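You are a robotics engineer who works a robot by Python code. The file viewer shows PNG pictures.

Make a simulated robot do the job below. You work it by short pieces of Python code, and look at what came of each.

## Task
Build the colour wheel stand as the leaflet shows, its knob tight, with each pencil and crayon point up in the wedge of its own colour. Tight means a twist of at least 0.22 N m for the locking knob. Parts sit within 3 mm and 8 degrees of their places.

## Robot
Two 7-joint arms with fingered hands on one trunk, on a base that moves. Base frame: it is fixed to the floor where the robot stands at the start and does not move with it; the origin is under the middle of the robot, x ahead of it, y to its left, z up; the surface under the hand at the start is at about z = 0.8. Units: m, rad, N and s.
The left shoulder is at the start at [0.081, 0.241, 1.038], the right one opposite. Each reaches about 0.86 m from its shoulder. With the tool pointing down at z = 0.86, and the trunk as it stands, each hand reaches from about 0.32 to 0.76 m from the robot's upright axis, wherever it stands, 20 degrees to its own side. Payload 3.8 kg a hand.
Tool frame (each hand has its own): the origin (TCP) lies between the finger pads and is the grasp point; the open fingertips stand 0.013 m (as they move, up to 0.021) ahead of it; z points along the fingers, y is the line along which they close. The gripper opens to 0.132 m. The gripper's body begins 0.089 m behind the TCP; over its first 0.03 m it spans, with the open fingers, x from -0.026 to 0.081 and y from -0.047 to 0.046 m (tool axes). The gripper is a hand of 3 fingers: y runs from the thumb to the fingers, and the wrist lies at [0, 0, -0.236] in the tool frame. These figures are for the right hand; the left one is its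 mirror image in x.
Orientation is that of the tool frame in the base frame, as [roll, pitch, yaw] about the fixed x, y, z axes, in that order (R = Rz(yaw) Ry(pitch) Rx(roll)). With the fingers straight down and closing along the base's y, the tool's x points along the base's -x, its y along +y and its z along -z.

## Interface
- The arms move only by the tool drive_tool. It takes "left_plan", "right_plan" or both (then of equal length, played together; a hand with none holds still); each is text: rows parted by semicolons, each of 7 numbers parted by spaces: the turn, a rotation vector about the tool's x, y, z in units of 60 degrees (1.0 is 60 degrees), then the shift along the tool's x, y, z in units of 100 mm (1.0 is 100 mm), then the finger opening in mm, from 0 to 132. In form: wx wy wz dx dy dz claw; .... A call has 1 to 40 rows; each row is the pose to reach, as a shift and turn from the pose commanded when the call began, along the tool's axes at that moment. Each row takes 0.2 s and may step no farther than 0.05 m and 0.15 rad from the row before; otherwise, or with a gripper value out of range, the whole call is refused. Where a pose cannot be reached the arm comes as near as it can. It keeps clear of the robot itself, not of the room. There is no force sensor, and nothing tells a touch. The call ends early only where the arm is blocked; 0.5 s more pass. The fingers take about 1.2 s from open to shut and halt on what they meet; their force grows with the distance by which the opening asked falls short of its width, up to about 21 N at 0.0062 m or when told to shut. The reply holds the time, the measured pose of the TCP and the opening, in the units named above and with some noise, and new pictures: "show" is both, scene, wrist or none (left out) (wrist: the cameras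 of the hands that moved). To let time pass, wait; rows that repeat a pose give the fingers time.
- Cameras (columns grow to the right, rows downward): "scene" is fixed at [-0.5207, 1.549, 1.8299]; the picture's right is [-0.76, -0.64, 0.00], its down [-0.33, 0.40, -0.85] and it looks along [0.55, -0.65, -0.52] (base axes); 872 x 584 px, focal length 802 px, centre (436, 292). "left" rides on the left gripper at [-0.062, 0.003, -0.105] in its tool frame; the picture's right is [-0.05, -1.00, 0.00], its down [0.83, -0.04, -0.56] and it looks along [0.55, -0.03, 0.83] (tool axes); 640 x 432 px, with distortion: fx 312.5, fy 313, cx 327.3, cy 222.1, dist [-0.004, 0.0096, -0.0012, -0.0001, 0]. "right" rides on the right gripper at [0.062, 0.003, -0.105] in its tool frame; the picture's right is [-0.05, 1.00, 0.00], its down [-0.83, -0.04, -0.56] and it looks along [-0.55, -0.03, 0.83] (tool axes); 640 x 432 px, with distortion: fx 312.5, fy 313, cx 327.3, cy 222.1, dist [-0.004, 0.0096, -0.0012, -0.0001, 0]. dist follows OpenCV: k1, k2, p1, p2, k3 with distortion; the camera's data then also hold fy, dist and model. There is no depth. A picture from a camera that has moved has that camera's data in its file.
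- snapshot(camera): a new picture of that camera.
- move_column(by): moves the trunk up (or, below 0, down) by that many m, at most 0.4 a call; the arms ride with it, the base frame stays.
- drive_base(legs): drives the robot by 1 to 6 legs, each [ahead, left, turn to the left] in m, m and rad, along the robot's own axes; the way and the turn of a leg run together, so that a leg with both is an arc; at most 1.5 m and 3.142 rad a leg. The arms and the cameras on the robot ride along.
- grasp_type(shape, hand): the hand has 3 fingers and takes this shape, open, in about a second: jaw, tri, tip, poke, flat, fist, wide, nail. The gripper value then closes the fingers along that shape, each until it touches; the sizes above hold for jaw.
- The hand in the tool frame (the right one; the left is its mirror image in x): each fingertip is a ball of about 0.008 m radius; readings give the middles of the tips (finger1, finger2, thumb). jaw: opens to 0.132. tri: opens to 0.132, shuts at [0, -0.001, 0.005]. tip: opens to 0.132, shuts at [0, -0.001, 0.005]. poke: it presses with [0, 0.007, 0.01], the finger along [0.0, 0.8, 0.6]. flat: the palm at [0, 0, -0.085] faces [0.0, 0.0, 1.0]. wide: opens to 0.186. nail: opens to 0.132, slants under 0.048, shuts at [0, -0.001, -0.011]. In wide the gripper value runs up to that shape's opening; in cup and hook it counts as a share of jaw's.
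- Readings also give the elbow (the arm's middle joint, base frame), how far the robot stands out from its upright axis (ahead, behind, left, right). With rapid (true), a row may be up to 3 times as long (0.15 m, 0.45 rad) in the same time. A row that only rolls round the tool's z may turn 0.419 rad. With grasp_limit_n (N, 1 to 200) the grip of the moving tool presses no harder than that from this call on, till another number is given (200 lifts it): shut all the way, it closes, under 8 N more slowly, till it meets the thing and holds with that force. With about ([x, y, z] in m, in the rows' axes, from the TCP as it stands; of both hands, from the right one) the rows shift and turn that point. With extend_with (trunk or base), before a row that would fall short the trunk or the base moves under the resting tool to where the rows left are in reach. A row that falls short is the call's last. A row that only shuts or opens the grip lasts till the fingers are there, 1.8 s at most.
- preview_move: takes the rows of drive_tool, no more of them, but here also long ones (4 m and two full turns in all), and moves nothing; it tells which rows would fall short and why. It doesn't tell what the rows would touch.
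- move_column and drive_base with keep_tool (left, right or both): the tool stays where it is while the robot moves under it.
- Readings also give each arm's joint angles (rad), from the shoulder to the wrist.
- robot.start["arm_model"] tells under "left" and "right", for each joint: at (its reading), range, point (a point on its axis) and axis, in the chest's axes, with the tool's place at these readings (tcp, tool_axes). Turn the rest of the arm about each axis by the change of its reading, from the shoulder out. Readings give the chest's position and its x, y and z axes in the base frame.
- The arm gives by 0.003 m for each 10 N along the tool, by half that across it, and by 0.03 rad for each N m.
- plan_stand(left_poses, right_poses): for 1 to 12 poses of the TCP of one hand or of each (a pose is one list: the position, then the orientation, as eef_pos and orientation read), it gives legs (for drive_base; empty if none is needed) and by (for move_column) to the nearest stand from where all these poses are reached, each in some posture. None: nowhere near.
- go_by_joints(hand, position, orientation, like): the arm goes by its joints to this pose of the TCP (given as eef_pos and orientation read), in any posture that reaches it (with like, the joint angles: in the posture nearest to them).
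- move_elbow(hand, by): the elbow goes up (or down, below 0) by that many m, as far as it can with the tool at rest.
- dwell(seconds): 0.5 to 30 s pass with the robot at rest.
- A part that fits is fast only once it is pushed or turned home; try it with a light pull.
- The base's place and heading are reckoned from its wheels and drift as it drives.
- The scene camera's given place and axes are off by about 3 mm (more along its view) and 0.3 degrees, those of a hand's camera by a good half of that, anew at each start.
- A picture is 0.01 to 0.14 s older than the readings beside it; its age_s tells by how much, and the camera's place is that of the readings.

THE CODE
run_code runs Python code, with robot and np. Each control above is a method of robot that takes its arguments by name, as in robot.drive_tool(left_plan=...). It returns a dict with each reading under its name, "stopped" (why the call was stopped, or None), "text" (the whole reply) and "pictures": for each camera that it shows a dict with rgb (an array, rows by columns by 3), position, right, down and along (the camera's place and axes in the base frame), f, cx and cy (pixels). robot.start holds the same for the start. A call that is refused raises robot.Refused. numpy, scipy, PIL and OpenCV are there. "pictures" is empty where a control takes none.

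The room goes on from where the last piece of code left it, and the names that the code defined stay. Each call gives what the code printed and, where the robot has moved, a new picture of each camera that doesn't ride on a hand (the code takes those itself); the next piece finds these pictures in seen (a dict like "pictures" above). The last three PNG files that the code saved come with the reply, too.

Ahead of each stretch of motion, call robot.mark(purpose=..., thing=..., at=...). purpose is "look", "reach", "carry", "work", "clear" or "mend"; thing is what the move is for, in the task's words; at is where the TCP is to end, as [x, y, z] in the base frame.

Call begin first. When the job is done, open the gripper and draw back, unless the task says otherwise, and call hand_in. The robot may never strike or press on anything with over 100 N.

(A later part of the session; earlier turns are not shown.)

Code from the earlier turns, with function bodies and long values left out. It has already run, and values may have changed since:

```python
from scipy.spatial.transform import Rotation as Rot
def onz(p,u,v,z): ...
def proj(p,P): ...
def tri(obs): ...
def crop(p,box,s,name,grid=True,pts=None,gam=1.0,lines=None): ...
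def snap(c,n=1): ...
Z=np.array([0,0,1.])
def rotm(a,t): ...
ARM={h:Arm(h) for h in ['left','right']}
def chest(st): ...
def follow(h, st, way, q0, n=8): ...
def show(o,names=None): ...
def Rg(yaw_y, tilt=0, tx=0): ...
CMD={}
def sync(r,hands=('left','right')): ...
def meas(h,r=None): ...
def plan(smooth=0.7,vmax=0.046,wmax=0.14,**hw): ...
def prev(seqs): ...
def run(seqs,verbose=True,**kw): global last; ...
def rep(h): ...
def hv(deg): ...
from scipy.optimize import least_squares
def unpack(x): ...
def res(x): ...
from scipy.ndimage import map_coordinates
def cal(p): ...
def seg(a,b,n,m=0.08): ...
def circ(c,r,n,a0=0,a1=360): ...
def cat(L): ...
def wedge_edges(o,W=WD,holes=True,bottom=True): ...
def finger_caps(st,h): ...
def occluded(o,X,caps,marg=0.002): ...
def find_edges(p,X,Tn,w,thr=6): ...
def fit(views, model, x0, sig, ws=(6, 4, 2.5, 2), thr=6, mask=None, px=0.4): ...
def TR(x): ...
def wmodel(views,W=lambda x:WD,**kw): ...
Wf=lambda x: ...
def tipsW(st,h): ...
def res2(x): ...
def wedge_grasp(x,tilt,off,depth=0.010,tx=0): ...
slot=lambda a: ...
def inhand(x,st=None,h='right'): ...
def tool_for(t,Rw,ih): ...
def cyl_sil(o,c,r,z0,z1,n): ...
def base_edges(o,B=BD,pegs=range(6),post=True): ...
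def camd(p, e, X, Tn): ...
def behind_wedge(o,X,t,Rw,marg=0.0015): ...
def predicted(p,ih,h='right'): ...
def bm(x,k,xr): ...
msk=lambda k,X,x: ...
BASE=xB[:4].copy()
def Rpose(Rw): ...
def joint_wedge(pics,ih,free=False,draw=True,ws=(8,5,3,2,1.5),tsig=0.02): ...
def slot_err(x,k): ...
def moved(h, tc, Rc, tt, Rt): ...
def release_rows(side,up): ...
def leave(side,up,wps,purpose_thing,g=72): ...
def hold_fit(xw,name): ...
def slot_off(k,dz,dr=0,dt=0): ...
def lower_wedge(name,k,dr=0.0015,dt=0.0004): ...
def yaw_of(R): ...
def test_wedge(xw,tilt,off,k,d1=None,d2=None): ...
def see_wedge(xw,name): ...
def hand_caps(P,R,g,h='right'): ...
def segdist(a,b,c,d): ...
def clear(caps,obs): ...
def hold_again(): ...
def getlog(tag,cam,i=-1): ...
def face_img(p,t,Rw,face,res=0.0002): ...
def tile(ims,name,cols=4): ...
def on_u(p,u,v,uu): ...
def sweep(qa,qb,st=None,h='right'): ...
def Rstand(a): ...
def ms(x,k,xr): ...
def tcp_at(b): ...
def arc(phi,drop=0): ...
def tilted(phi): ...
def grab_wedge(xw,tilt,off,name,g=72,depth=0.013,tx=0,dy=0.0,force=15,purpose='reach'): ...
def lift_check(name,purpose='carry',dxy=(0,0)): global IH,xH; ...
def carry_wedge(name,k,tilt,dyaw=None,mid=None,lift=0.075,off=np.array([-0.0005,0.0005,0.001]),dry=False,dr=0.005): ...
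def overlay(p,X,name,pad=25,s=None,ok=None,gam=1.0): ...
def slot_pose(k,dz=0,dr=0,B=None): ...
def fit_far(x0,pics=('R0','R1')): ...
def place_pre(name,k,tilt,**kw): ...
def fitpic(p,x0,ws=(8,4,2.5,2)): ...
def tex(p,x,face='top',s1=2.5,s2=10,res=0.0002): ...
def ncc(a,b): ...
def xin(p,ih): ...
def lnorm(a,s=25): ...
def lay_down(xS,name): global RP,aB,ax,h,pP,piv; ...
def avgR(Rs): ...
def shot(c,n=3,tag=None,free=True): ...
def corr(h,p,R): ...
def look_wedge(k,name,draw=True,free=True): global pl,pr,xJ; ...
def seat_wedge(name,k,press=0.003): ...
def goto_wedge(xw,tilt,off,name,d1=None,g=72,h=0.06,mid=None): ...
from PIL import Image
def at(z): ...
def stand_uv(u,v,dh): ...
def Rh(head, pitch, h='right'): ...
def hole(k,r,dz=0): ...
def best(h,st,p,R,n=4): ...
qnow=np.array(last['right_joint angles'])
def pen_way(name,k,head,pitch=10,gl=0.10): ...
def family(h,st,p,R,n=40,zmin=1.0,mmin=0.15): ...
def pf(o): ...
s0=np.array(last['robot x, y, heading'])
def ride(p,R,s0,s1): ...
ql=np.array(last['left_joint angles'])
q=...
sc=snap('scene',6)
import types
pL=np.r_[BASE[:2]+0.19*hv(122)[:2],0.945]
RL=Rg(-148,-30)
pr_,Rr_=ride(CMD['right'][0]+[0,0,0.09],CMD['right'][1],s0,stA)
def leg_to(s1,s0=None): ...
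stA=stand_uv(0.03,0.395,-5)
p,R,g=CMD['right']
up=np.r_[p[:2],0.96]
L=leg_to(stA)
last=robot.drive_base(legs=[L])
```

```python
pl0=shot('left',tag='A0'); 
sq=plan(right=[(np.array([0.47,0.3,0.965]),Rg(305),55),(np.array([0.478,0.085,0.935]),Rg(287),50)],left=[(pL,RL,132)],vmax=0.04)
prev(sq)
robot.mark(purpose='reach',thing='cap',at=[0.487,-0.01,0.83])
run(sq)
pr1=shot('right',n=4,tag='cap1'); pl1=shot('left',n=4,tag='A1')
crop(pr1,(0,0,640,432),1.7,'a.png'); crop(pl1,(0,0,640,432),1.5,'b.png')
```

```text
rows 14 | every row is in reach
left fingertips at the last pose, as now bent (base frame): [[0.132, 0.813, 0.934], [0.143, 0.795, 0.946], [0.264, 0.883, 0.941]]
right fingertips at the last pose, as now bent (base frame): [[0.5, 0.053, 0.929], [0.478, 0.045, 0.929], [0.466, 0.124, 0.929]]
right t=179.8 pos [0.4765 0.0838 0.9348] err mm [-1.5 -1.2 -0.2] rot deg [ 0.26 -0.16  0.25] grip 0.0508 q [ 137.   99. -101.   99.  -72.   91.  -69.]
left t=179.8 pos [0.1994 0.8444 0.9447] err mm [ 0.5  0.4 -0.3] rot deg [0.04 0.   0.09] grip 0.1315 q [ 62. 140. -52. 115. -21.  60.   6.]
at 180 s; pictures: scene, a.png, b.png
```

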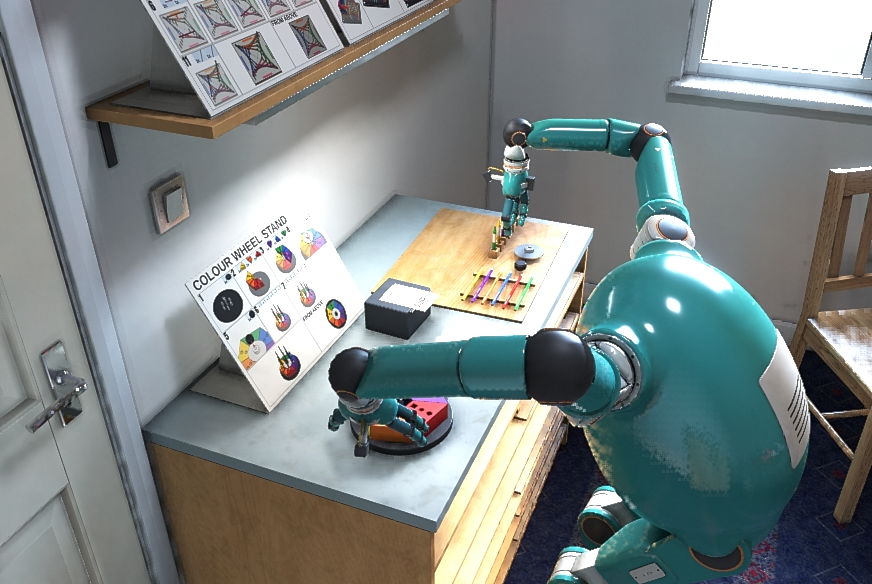

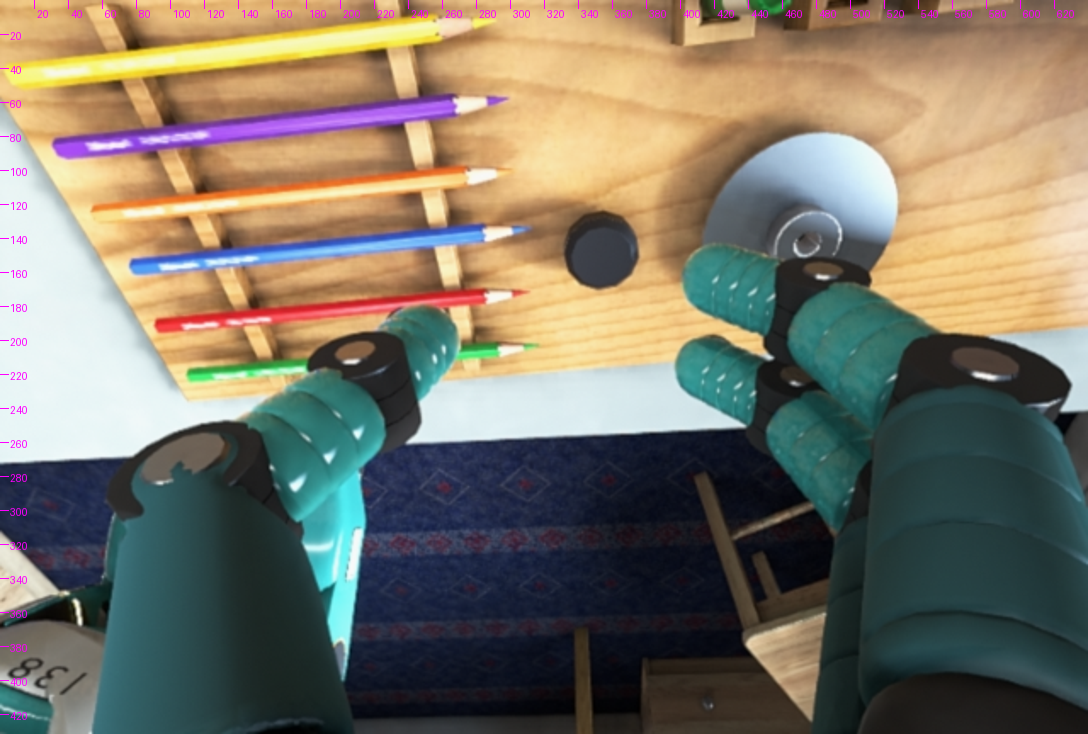

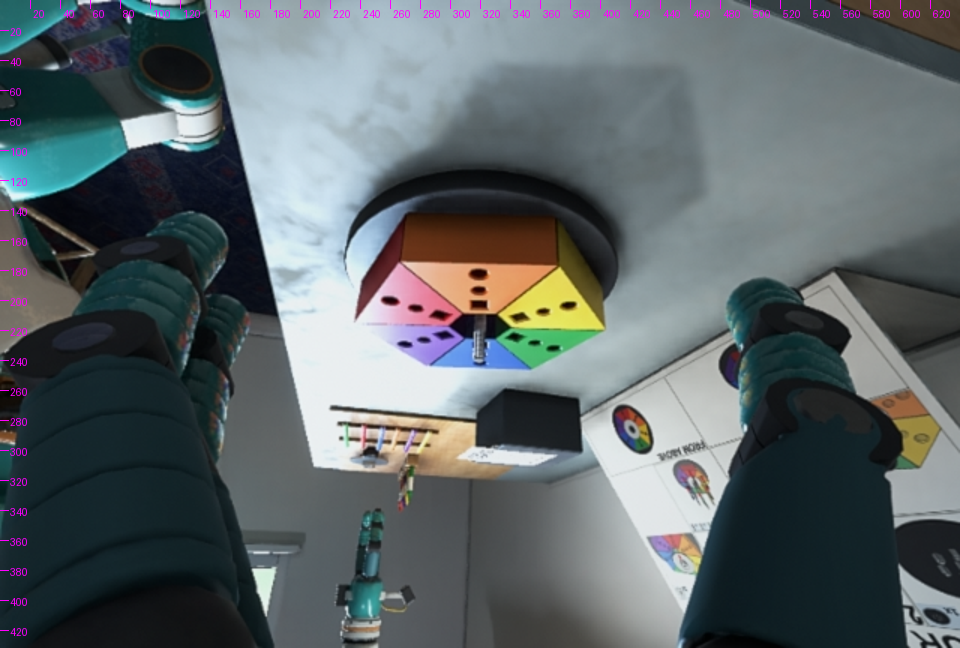

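```python
crop(pr1,(320,60,540,190),5,'a.png',gam=0.8); crop(pr1,(200,0,330,230),5,'b.png'); crop(pl1,(210,260,300,345),10,'c.png')
c1=cal(pr1); print(c1['position'])
print(onz(c1,475,143,0.830),onz(c1,354,145,0.8285))
```

```text
[0.5357 0.1001 1.0404]
[ 0.4886 -0.0161  0.83  ] [0.4662 0.0642 0.8285]
at 180 s; pictures: a.png, b.png, c.png
```

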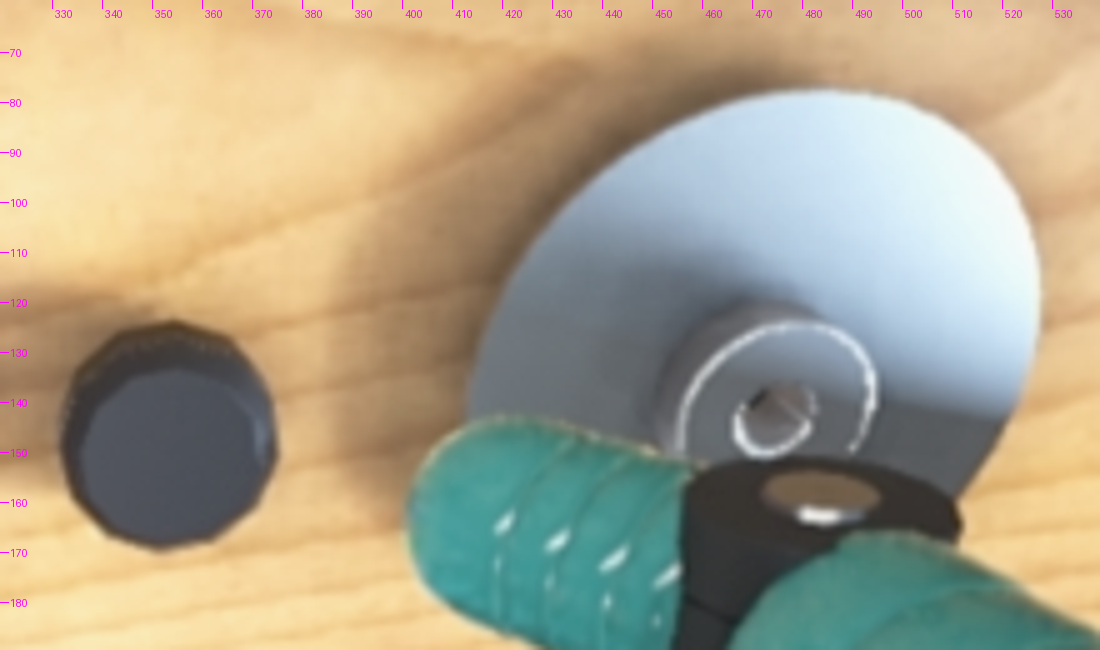

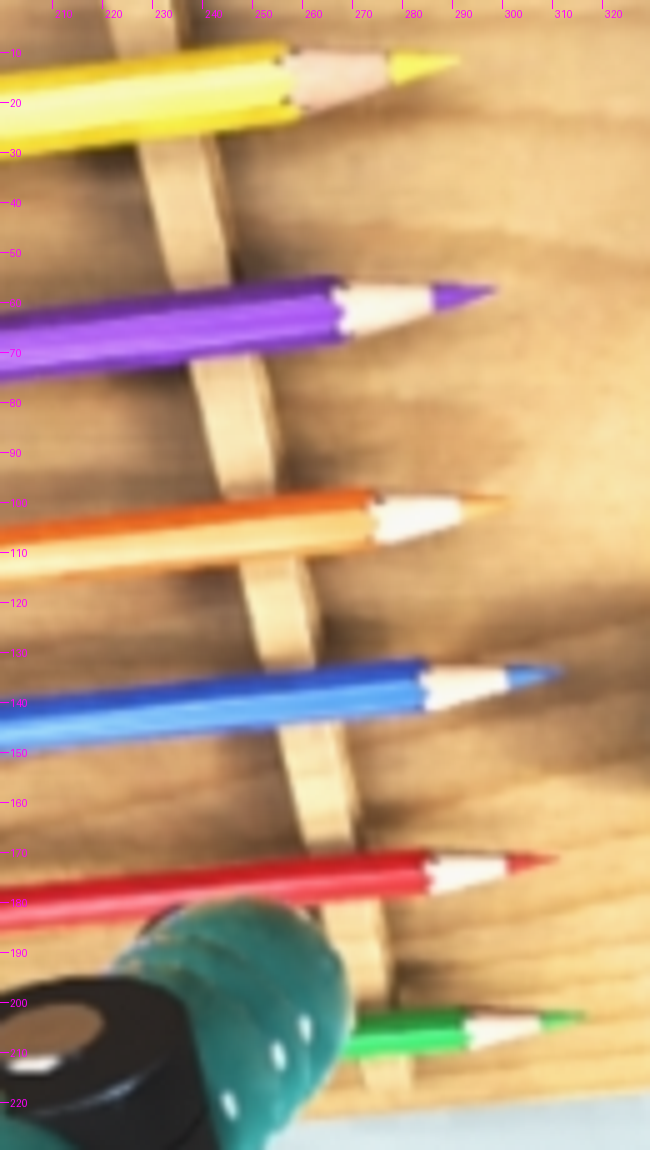

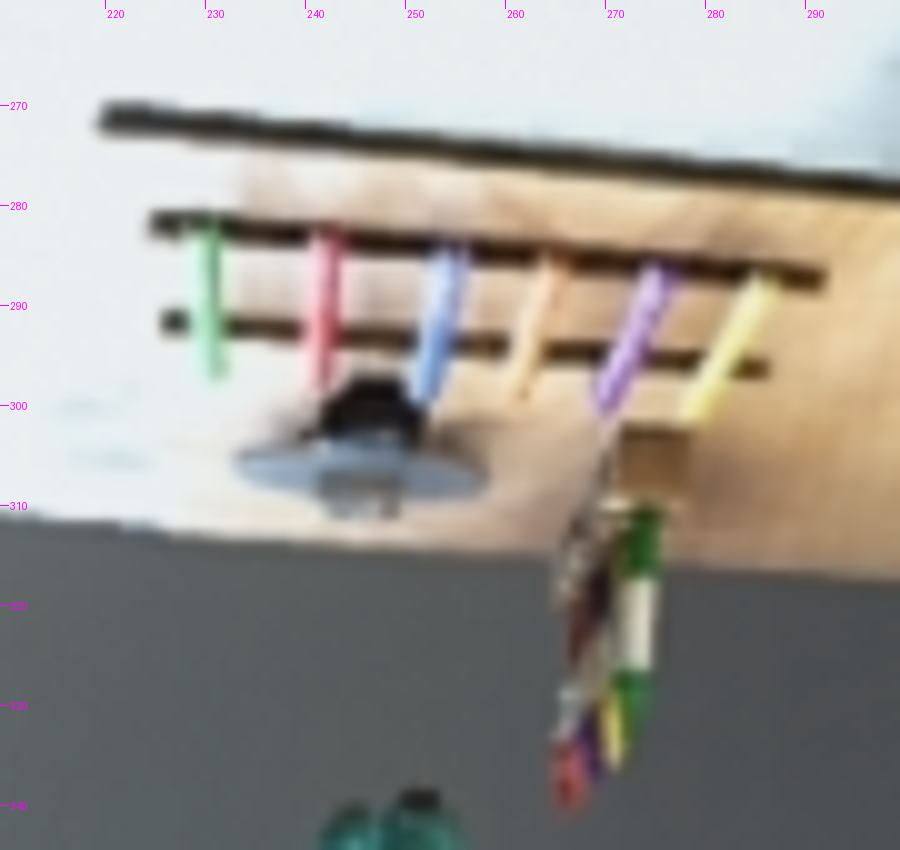

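```python
robot.mark(purpose='reach',thing='cap',at=[0.4886,-0.016,0.825])
run(plan(right=[(np.array([0.4886,-0.016,0.885]),Rg(305),92)],vmax=0.035,smooth=0.5))
pr2=shot('right',n=4,tag='cap2'); crop(pr2,(0,0,640,432),1.7,'a.png'); crop(pr2,(230,60,450,260),4.5,'b.png',gam=0.8)
```

```text
right t=181.3 pos [ 0.4877 -0.017   0.8844] err mm [-0.9 -1.  -0.6] rot deg [0.36 0.04 0.07] grip 0.0898 q [ 128.  105. -102.   90.  -74.   85. -103.]
at 181 s; pictures: scene, a.png, b.png
```

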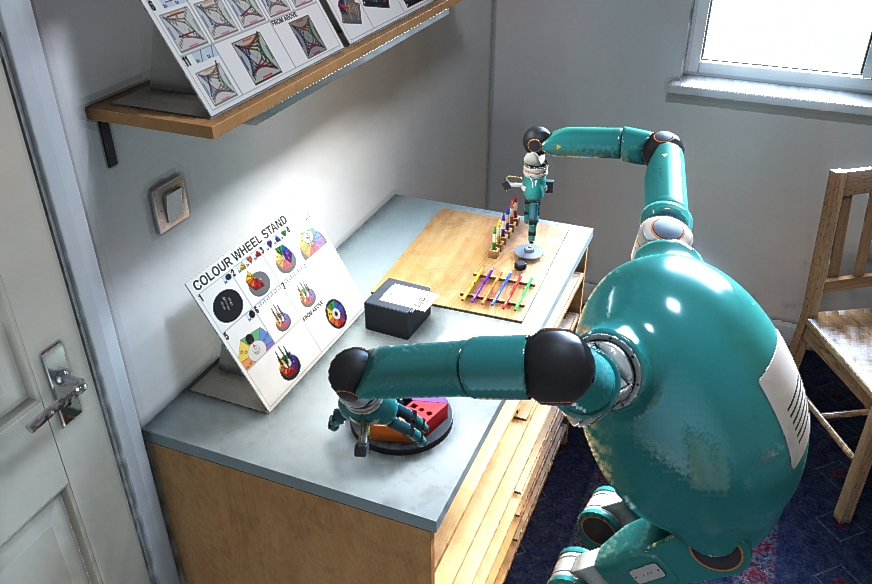

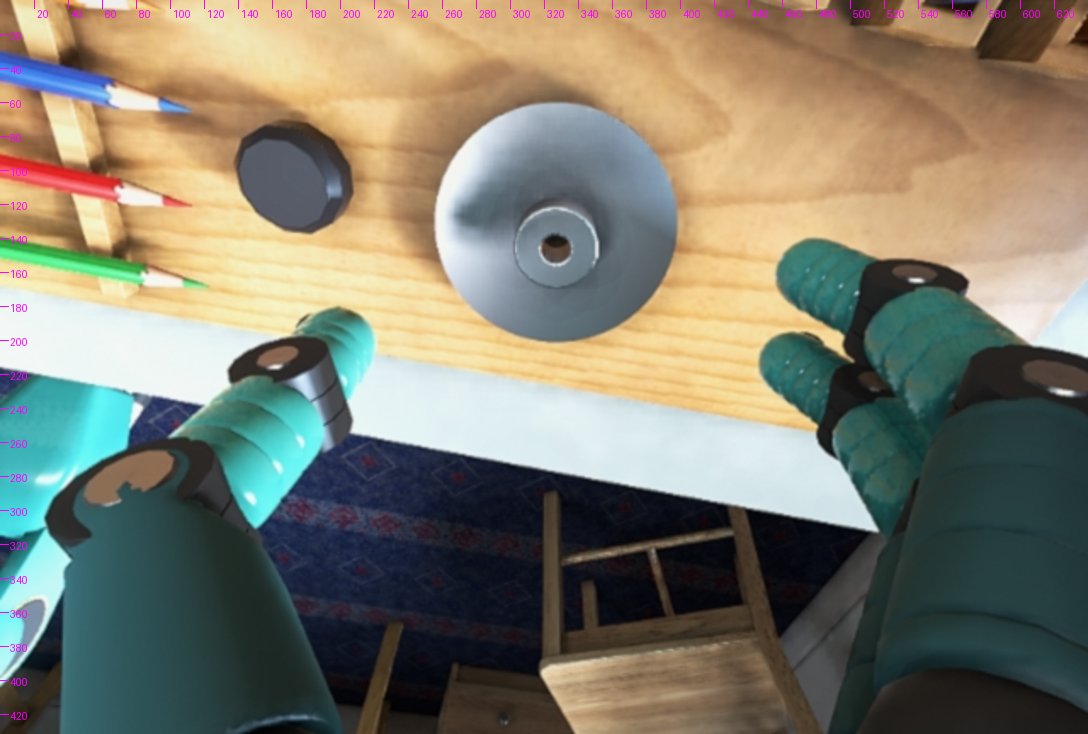

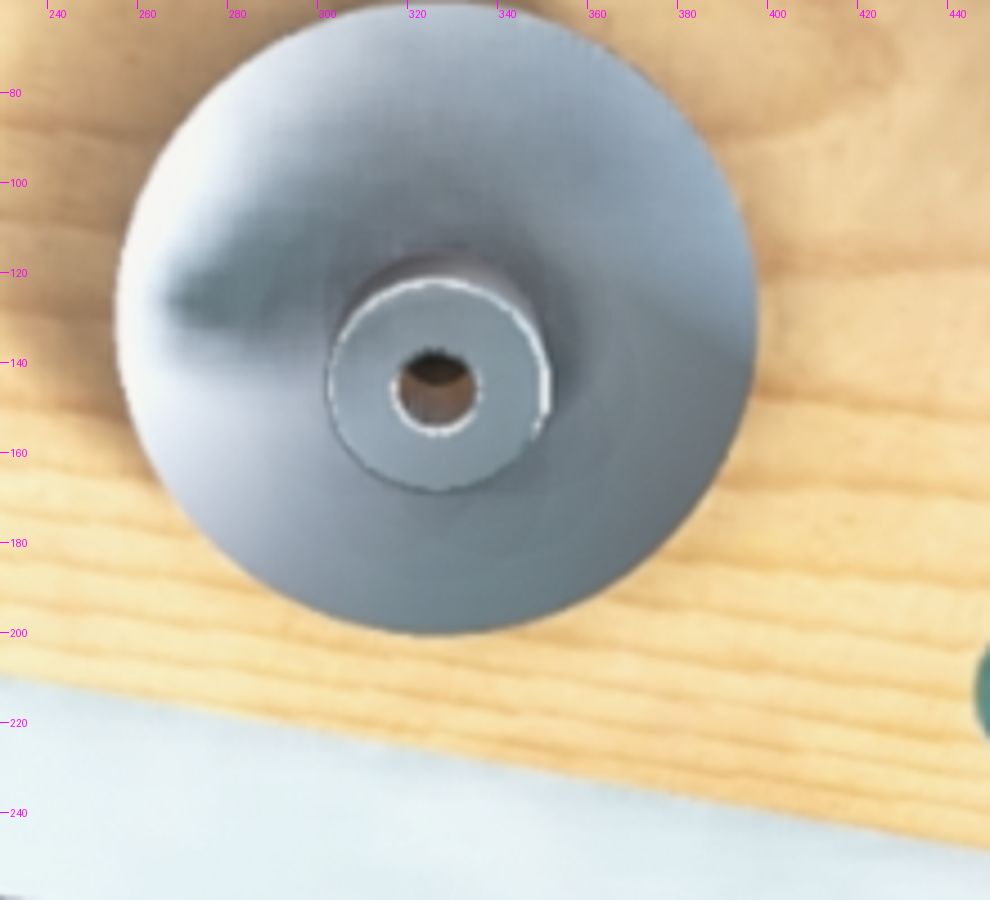

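```python
c2=cal(pr2); V2=[c2,c1]
print(tri([(c1,475,143),(c2,326.5,145.5)]))
def capm(x,k,xr):
    c=x[:2]; L=[circ([*c,x[2]],x[3],90),circ([*c,x[4]],x[5],40),circ([*c,x[4]],x[6],20)]
    X,Tn=cat(L); return camd(V2[k],x[7+6*k:13+6*k],X,Tn)
x0=np.r_[0.4886,-0.016,0.820,0.0375,0.830,0.0125,0.0042,np.zeros(12)]
xc,inf=fit(V2,capm,x0,np.r_[.004,.004,.006,.003,.004,.002,.001,([.0005]*3+[.002]*3)*2],ws=(6,4,2.5,1.5),thr=3)
print(xc[:7],xc[7:],inf['n'],inf['rms'])
for k in range(2): overlay(V2[k],capm(xc,k,xc)[0],'ab'[k]+'.png',ok=inf['M'][k][2],pad=10)
crop(pr2,(125,60,220,150),10,'c.png',gam=0.6)
print(onz(c2,327,145.2,0.809),onz(c2,326.5,137.3,xc[4]))
```

```text
(array([ 0.4908, -0.0118,  0.8374]), [array([ 0.1146, -0.8742]), array([-0.339 ,  1.0926])])
[ 0.4888 -0.0139  0.8207  0.0393  0.8307  0.0129  0.0046] [-0.0001 -0.0001  0.0001  0.0045 -0.0017 -0.0006  0.0001  0.0001 -0.0001 -0.0003  0.0032  0.0005] 230 0.33
[ 0.4829 -0.0171  0.809 ] [ 0.4931 -0.0106  0.8307]
at 181 s; pictures: a.png, b.png, c.png
```

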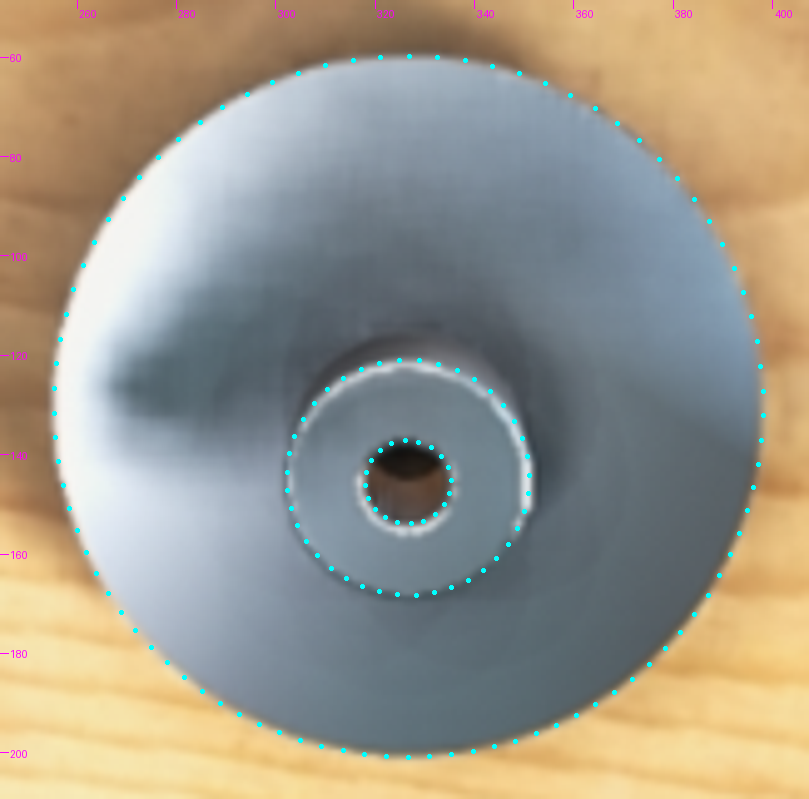

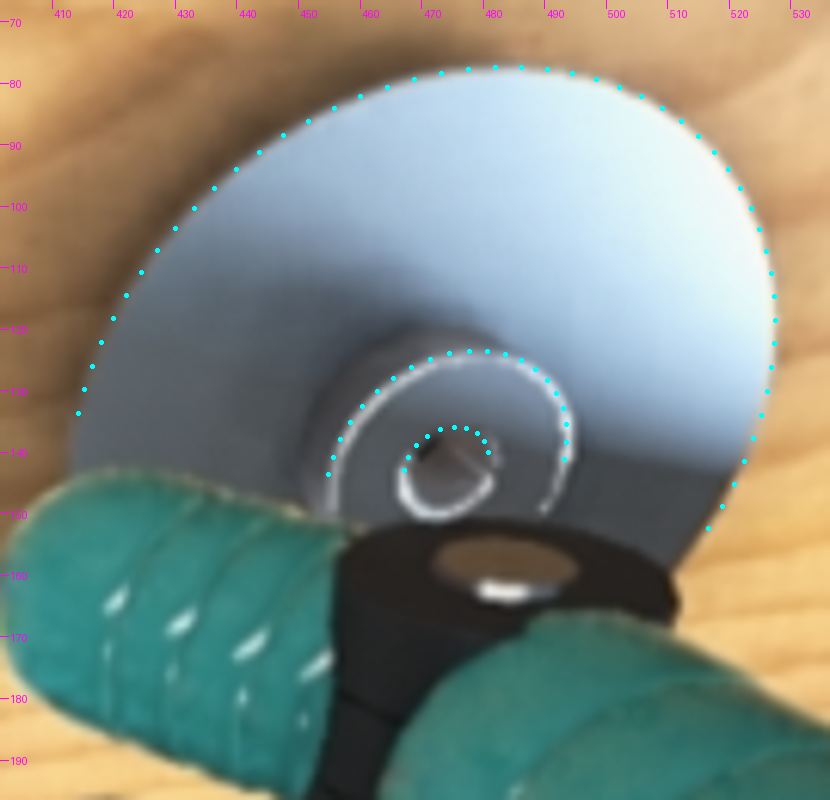

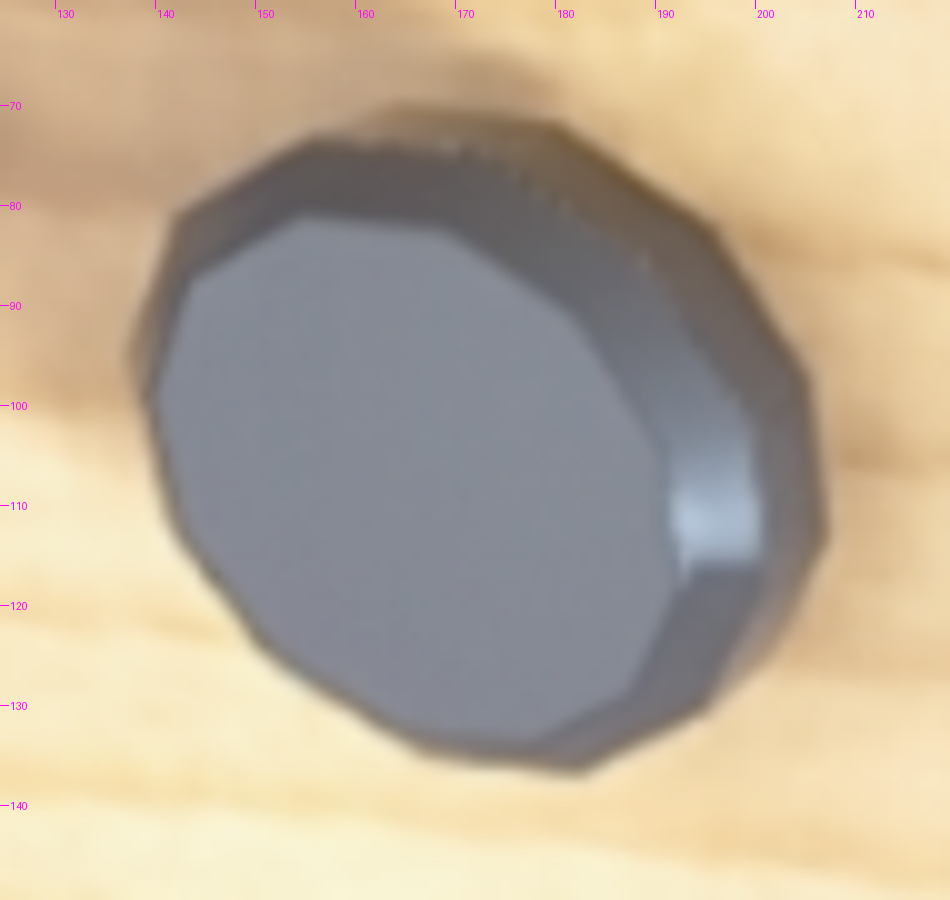

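```python
def sampl(p,X):
    uv=proj(p,X); im=p['rgb'].astype(float); return np.stack([map_coordinates(im[...,c],[uv[:,1],uv[:,0]],order=1,mode='nearest') for c in range(3)],-1),uv
from scipy.ndimage import gaussian_filter, binary_erosion
def board_reg(ca,cb,box,z=0.809,excl=[],res=0.0006):
    xs=np.arange(box[0],box[1],res); ys=np.arange(box[2],box[3],res); G=np.stack(np.meshgrid(xs,ys,indexing='ij'),-1); sh=G.shape[:2]
    def img(c,d=(0,0,0)):
        g=G.reshape(-1,2); cen=g.mean(0); g2=(g-cen)@rotm(Z,d[2])[:2,:2].T+cen+d[:2]
        X=np.c_[g2,np.full(len(g),z)]; I,uv=sampl(c,X)
        ok=(uv[:,0]>3)&(uv[:,0]<636)&(uv[:,1]>3)&(uv[:,1]<428)&(I[:,0]>I[:,2]*1.25)&(I[:,1]>I[:,2]*1.1)&(I[:,0]>I[:,1])&(I[:,0]<1.5*I[:,1])
        L=np.log(I[:,2]+10).reshape(sh); return gaussian_filter(L,1.0)-gaussian_filter(L,5),ok.reshape(sh),I.reshape(*sh,3)
    A,oa,Ia=img(ca); B,ob,Ib=img(cb); mk=binary_erosion(oa&ob,iterations=12)
    for f in excl: mk&=~f(G)
    r=least_squares(lambda d:(img(cb,d*[1e-3,1e-3,1e-2])[0]-A)[mk]/0.01,[0,0,0.],loss='soft_l1',diff_step=None,x_scale=1,jac='3-point')
    B2=img(cb,r.x*[1e-3,1e-3,1e-2])[0]
    print('n',mk.sum(),'d',r.x,'ncc',np.corrcoef(A[mk],B[mk])[0,1],np.corrcoef(A[mk],B2[mk])[0,1])
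    Image.fromarray(np.hstack([Ia*(0.5+0.5*mk[...,None]),Ib]).astype(np.uint8)).save('a.png')
    best=[(np.corrcoef(A[mk],img(cb,np.array([dx,dy,0])*1e-3)[0][mk])[0,1],dx,dy) for dx in np.arange(-4,4.1,1) for dy in np.arange(-5,5.1,1)]
    print(sorted(best)[-4:])
    return r.x
d=board_reg(c2,c1,(0.38,0.58,-0.16,0.11))
```

```text
n 28203 d [-0.4734 -1.8098 -0.1149] ncc 0.5816066013694615 0.9462196627687575
[(np.float64(0.8545937521211069), np.float64(-1.0), np.float64(-2.0)), (np.float64(0.8983436432982354), np.float64(0.0), np.float64(-3.0)), (np.float64(0.9123765153887275), np.float64(-1.0), np.float64(-1.0)), (np.float64(0.9124356506626927), np.float64(0.0), np.float64(-2.0))]
at 181 s; pictures: a.png
```

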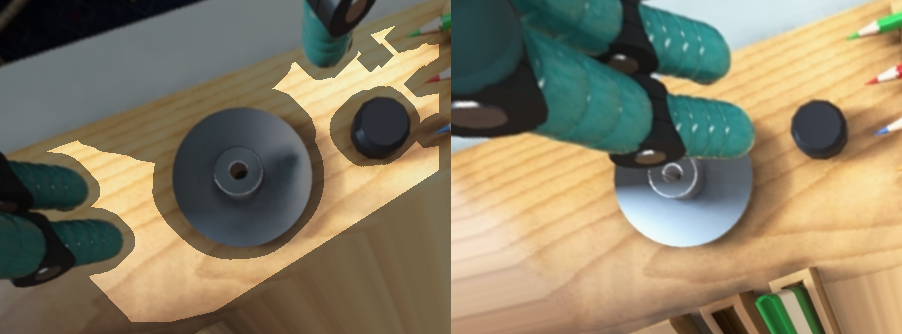

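```python
c1s=dict(c1); c1s['position']=c1['position']-np.r_[d[:2],0]*1e-3; V2=[c2,c1s]
print(tri([(c1s,474.3,143),(c2,326.5,146)]))
x0=np.r_[0.4895,-0.013,0.823,0.0385,0.833,0.0125,0.0042,np.zeros(12)]
xc,inf=fit(V2,capm,x0,np.r_[.004,.004,.02,.005,.02,.003,.001,([.0002]*3+[.0005]*3)*2],ws=(4,2.5,1.5),thr=3)
print(xc[:7],inf['n'],inf['rms'])
# knob: 12-gon frustum
def poly(c,r,z,a0,n=12): 
    t=a0+np.arange(n)*2*np.pi/n; return np.c_[c[0]+r*np.cos(t),c[1]+r*np.sin(t),np.full(n,z)]
top2=[(143.5,87.5),(154.5,81.2),(169,82.5),(181.5,91.5),(190.5,104.5),(192.8,118.5),(187,128.8),(177,133.3)]
for z in (0.826,0.829,0.832):
    P_=np.array([onz(c2,u,v,z) for u,v in top2]); r=least_squares(lambda a:np.linalg.norm(P_[:,:2]-a[:2],axis=1)-a[2],[0.466,0.064,0.012]); print(z,r.x,r.fun.std(),np.degrees(np.arctan2(*(P_[:,:2]-r.x[:2]).T[::-1])).round(0), proj(c1s,np.r_[r.x[:2],z]))
crop(pr1,(322,115,385,178),14,'a.png',gam=0.6)
```

```text
(array([ 0.4894, -0.0128,  0.8318]), [array([ 0.0056, -0.0449]), array([-0.0171,  0.0558])])
[ 0.4891 -0.0132  0.8199  0.0394  0.83    0.0129  0.0045] 236 0.35
0.826 [0.4609 0.0654 0.013 ] 0.0001371047626969049 [  72.   42.   11.  -18.  -49.  -80. -110. -139.] [[352.2096 151.6505]]
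0.829 [0.4623 0.0645 0.0127] 0.0001345985513890356 [  72.   42.   11.  -18.  -49.  -80. -110. -139.] [[354.2617 151.6299]]
0.832 [0.4637 0.0636 0.0125] 0.0001320923400907702 [  72.   42.   11.  -18.  -49.  -80. -110. -139.] [[356.373  151.6086]]
at 181 s; pictures: a.png
```

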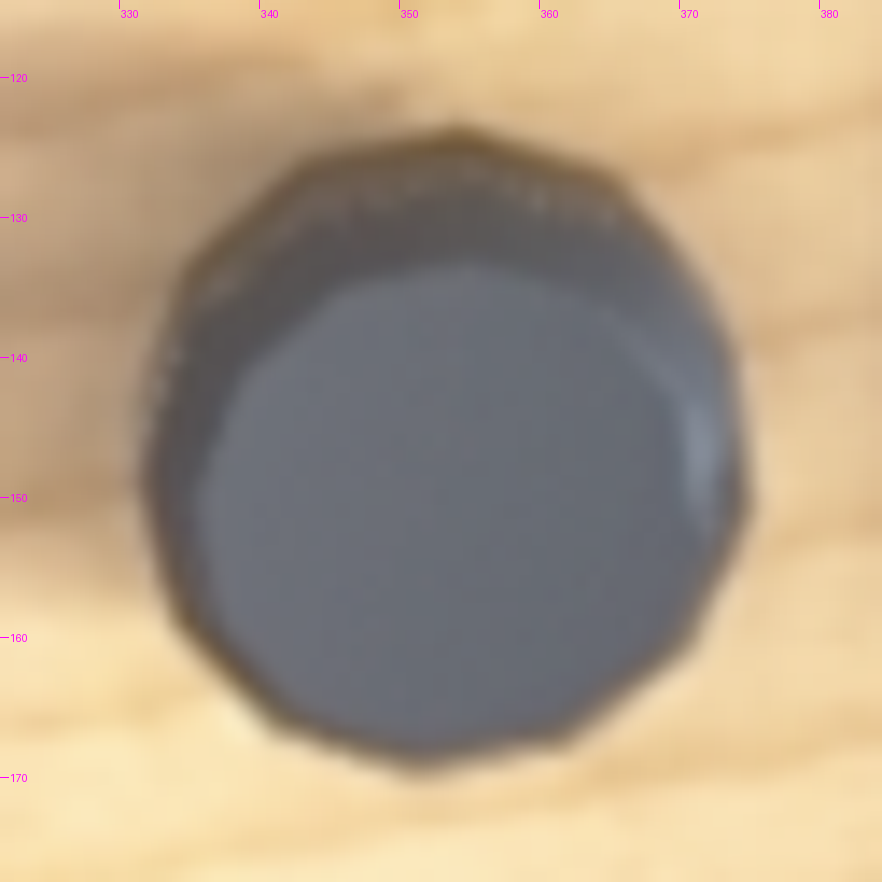

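```python
KNOB=np.array([0.462,0.0647,0.8283]); CAP=np.array([0.4891,-0.0132,0.820])
R=Rg(305); pg=CAP+[0,0,0.005]-R[:,1]*0.0007
err=meas('right')[0]-CMD['right'][0]; print(err)
pg=pg-np.r_[err[:2],0]
robot.mark(purpose='reach',thing='cap',at=list(pg))
sq=plan(right=[(pg+[0,0,0.02],R,92),(pg,R,92,0.015)],vmax=0.03,smooth=0.4); sq['right'].append((pg,R,0)); run(sq)
pr3=shot('right',n=3,tag='cap3',free=False); crop(pr3,(0,0,640,432),1.7,'a.png'); print(last['right_fingertips'],tipsW(last,'right'))
```

```text
[-0.001  -0.0003 -0.0001]
right t=184.2 pos [ 0.4893 -0.0105  0.8243] err mm [-0.4  1.8 -0.7] rot deg [ 0.27 -0.02 -0.05] grip 0.0662 q [ 122.  102. -106.   92.  -75.   74. -102.]
[[0.0122, 0.0388, 0.005], [-0.012, 0.0406, 0.0051], [0.0004, -0.0438, 0.0038]] [[ 0.5208 -0.0354  0.8193]
 [ 0.502  -0.0508  0.8191]
 [ 0.4637  0.0255  0.8207]]
at 184 s; pictures: scene, a.png
```

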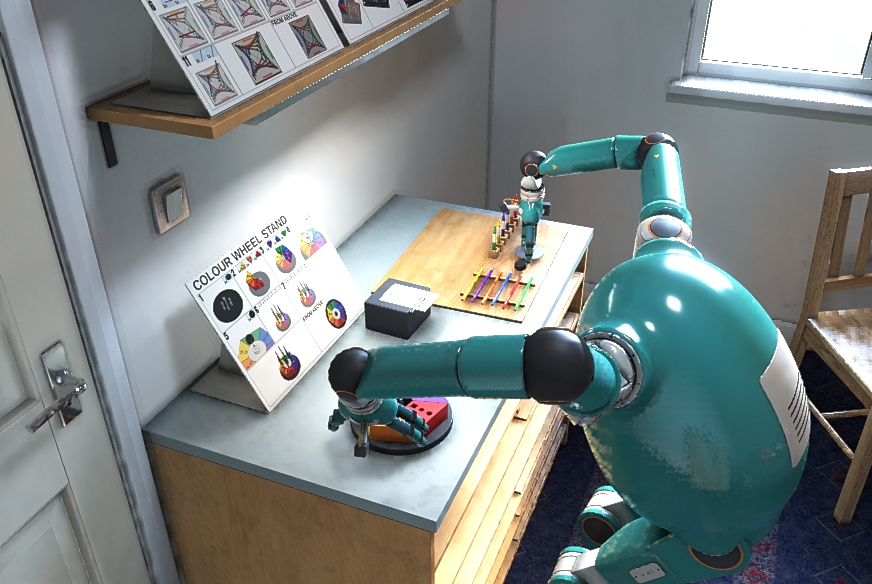

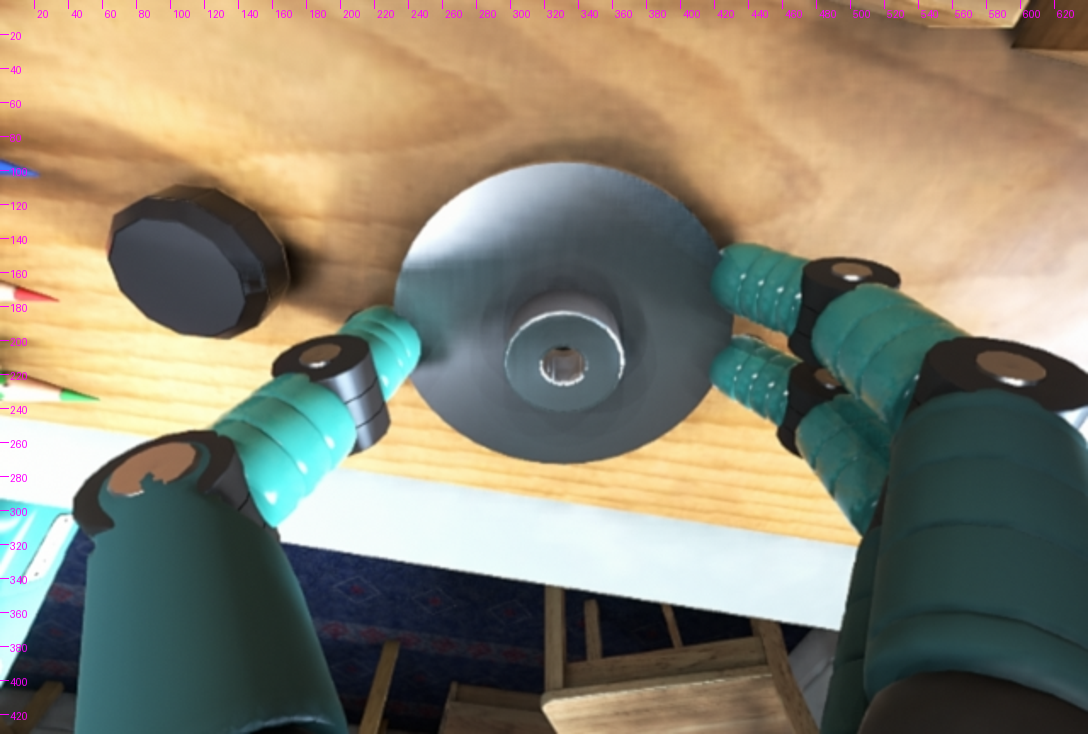

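```python
c3=cal(pr3); 
d3=board_reg(c2,c3,(0.38,0.58,-0.16,0.11))
V3=[c3]
def capm3(x,k,xr,Rr=0.0394):
    c=x[:2]; R_=Rot.from_rotvec([x[3],x[4],0]).as_matrix(); sc=Rr/0.0394
    X,Tn=cat([circ([0,0,0],Rr,90),circ([0,0,0.0101*sc],0.0129*sc,40),circ([0,0,0.0101*sc],0.0045*sc,20)])
    return X@R_.T+x[:3],Tn@R_.T
x3,inf=fit(V3,capm3,np.r_[CAP,0,0],[.004,.004,.01,.05,.05],ws=(10,6,4,2.5,1.5),thr=3); print(x3,inf['n'],inf['rms'])
overlay(c3,capm3(x3,0,x3)[0],'b.png',ok=inf['M'][0][2],pad=25,gam=0.7)
pl3=shot('left',n=8,tag='cap3'); sc=snap('scene',6); crop(pl3,(215,280,290,345),12,'c.png')
```

```text
n 21563 d [-0.4085  0.0643 -0.1256] ncc 0.8421154121782173 0.8627528582128576
[(np.float64(0.7838221009228308), np.float64(-1.0), np.float64(2.0)), (np.float64(0.819703499147423), np.float64(0.0), np.float64(-1.0)), (np.float64(0.8205980498123195), np.float64(-1.0), np.float64(1.0)), (np.float64(0.8421154121782173), np.float64(0.0), np.float64(0.0))]
[ 0.4883 -0.011   0.8215  0.0112 -0.0135] 123 0.38
at 184 s; pictures: a.png, b.png, c.png
```

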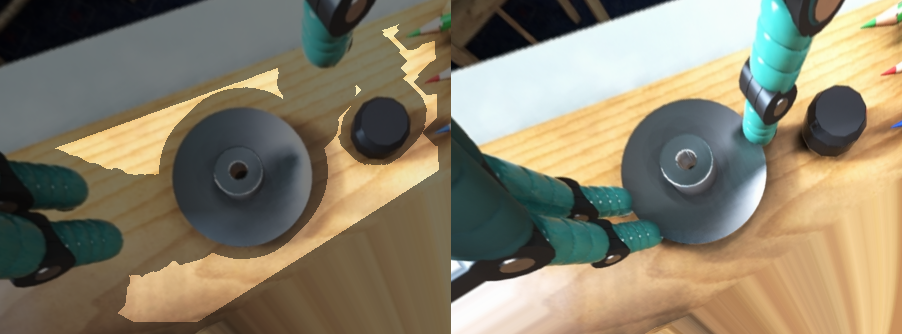

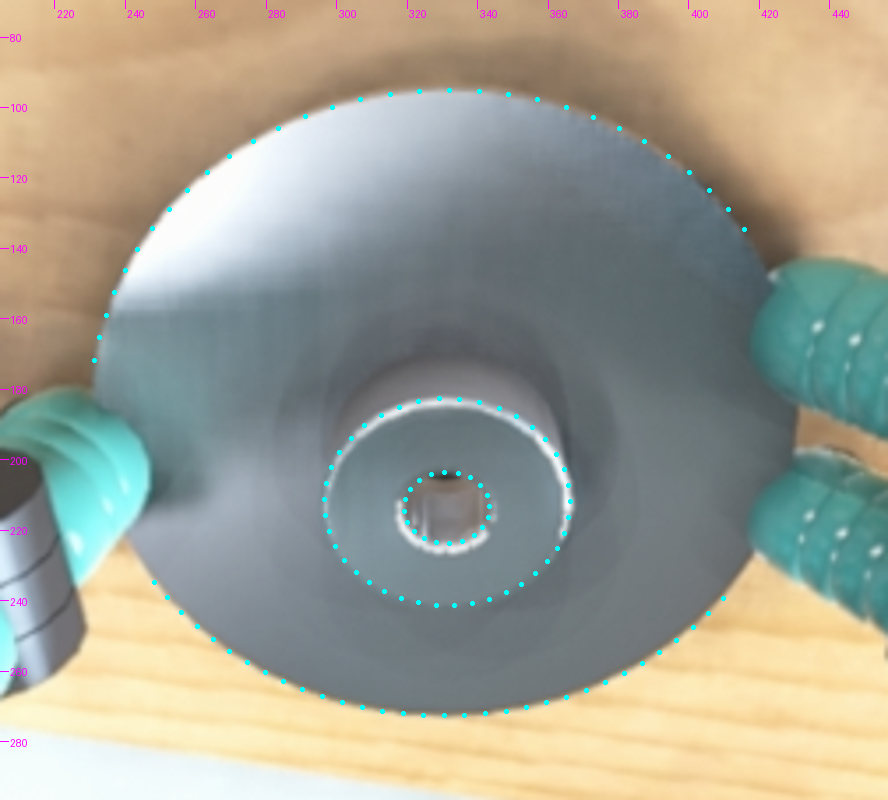

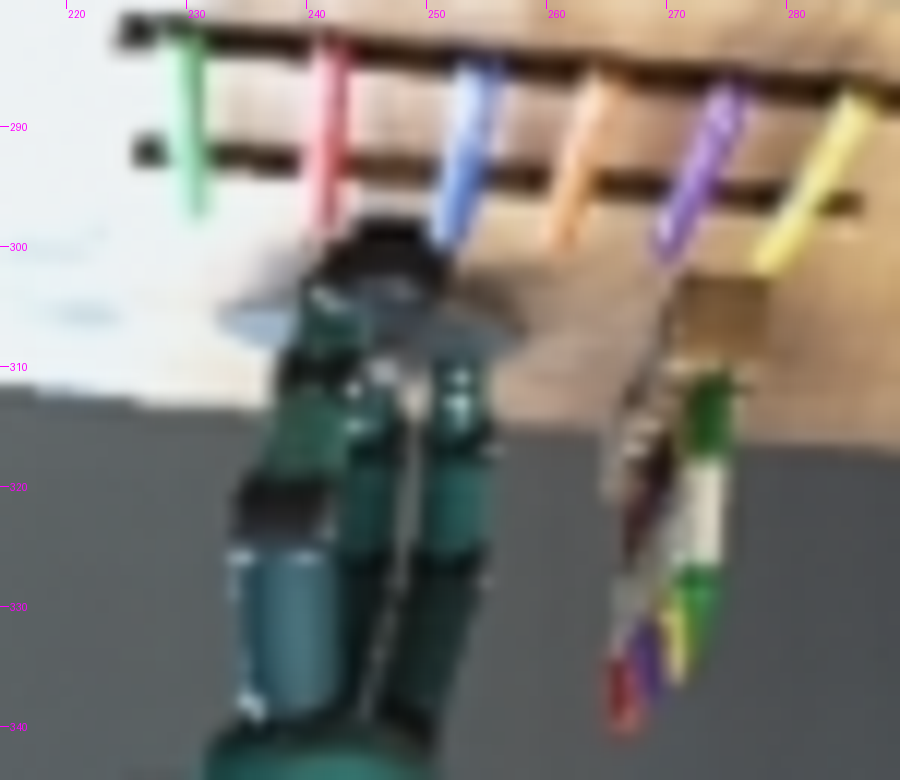

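```python
p,R,g=CMD['right']
robot.mark(purpose='carry',thing='cap',at=[BASE[0],BASE[1],0.905])
run(plan(right=[(p+[0,0,0.015],R,0,0.01),(p+[-0.01,0.02,0.075],R,0,0.025)],smooth=0.5))
pr4=shot('right',n=3,tag='cap4'); c4=cal(pr4); V3=[c4]
def cap_inhand(pic,x0):
    global V3
    c=cal(pic); V3=[c]; x,inf=fit(V3,capm3,x0,[.004,.004,.01,.05,.05],ws=(8,5,3,2,1.5),thr=3)
    P,R=meas('right',pic['st']); t=R.T@(x[:3]-P); n=R.T@(Rot.from_rotvec([x[3],x[4],0]).as_matrix()@Z)
    print('cap in hand',t,'axis',n,inf['n'],inf['rms']); return x,t,n
P3,R3=meas('right',pr3['st']); t3=R3.T@(x3[:3]-P3); print(t3)
P,R=meas('right'); x4,t4,n4=cap_inhand(pr4,np.r_[P+R@t3,0,0]); crop(pr4,(0,0,640,432),1.5,'a.png'); print(last['right_fingertips'])
```

```text
right t=185.9 pos [0.4798 0.0084 0.8993] err mm [ 0.1  0.7 -0.7] rot deg [ 0.27 -0.02 -0.05] grip 0.0659 q [127. 105. -99.  95. -75.  87. -98.]
[-0.0004  0.0002  0.0028]
cap in hand [-0.0006  0.0002  0.0031] axis [-0.012   0.0059 -0.9999] 123 0.4
[[0.0122, 0.0388, 0.005], [-0.012, 0.0406, 0.0051], [0.0004, -0.0438, 0.0038]]
at 186 s; pictures: scene, a.png
```

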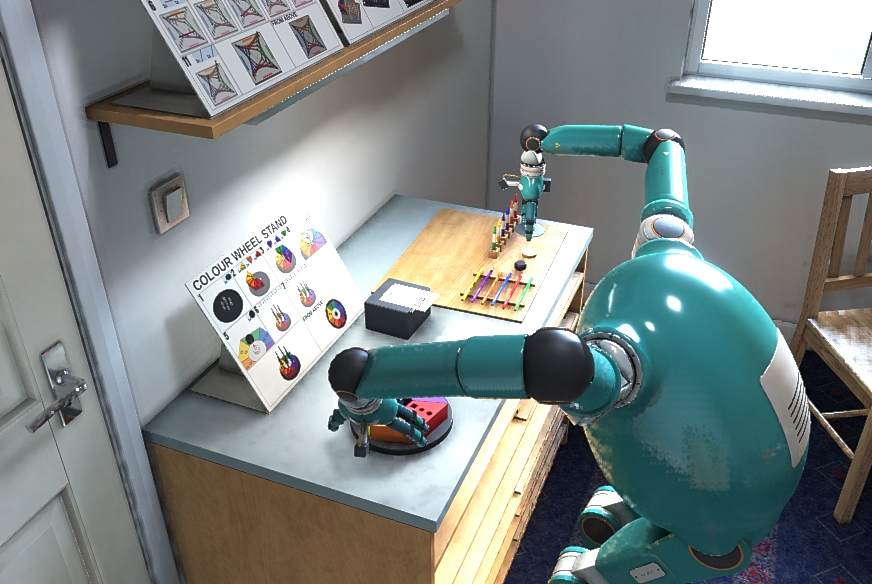

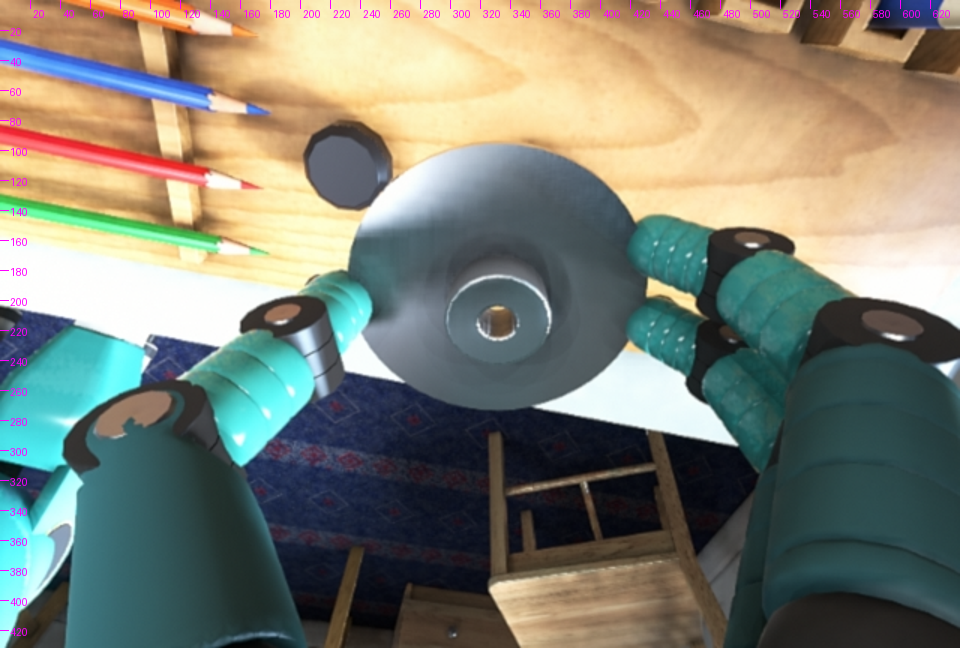

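```python
sc=snap('scene',6); crop(sc,(485,200,565,290),10,'a.png'); pl4=shot('left',n=8,tag='cap4'); crop(pl4,(215,280,290,360),11,'b.png'); crop(pr4,(300,185,365,245),12,'c.png')
```

```text
at 186 s; pictures: a.png, b.png, c.png
```

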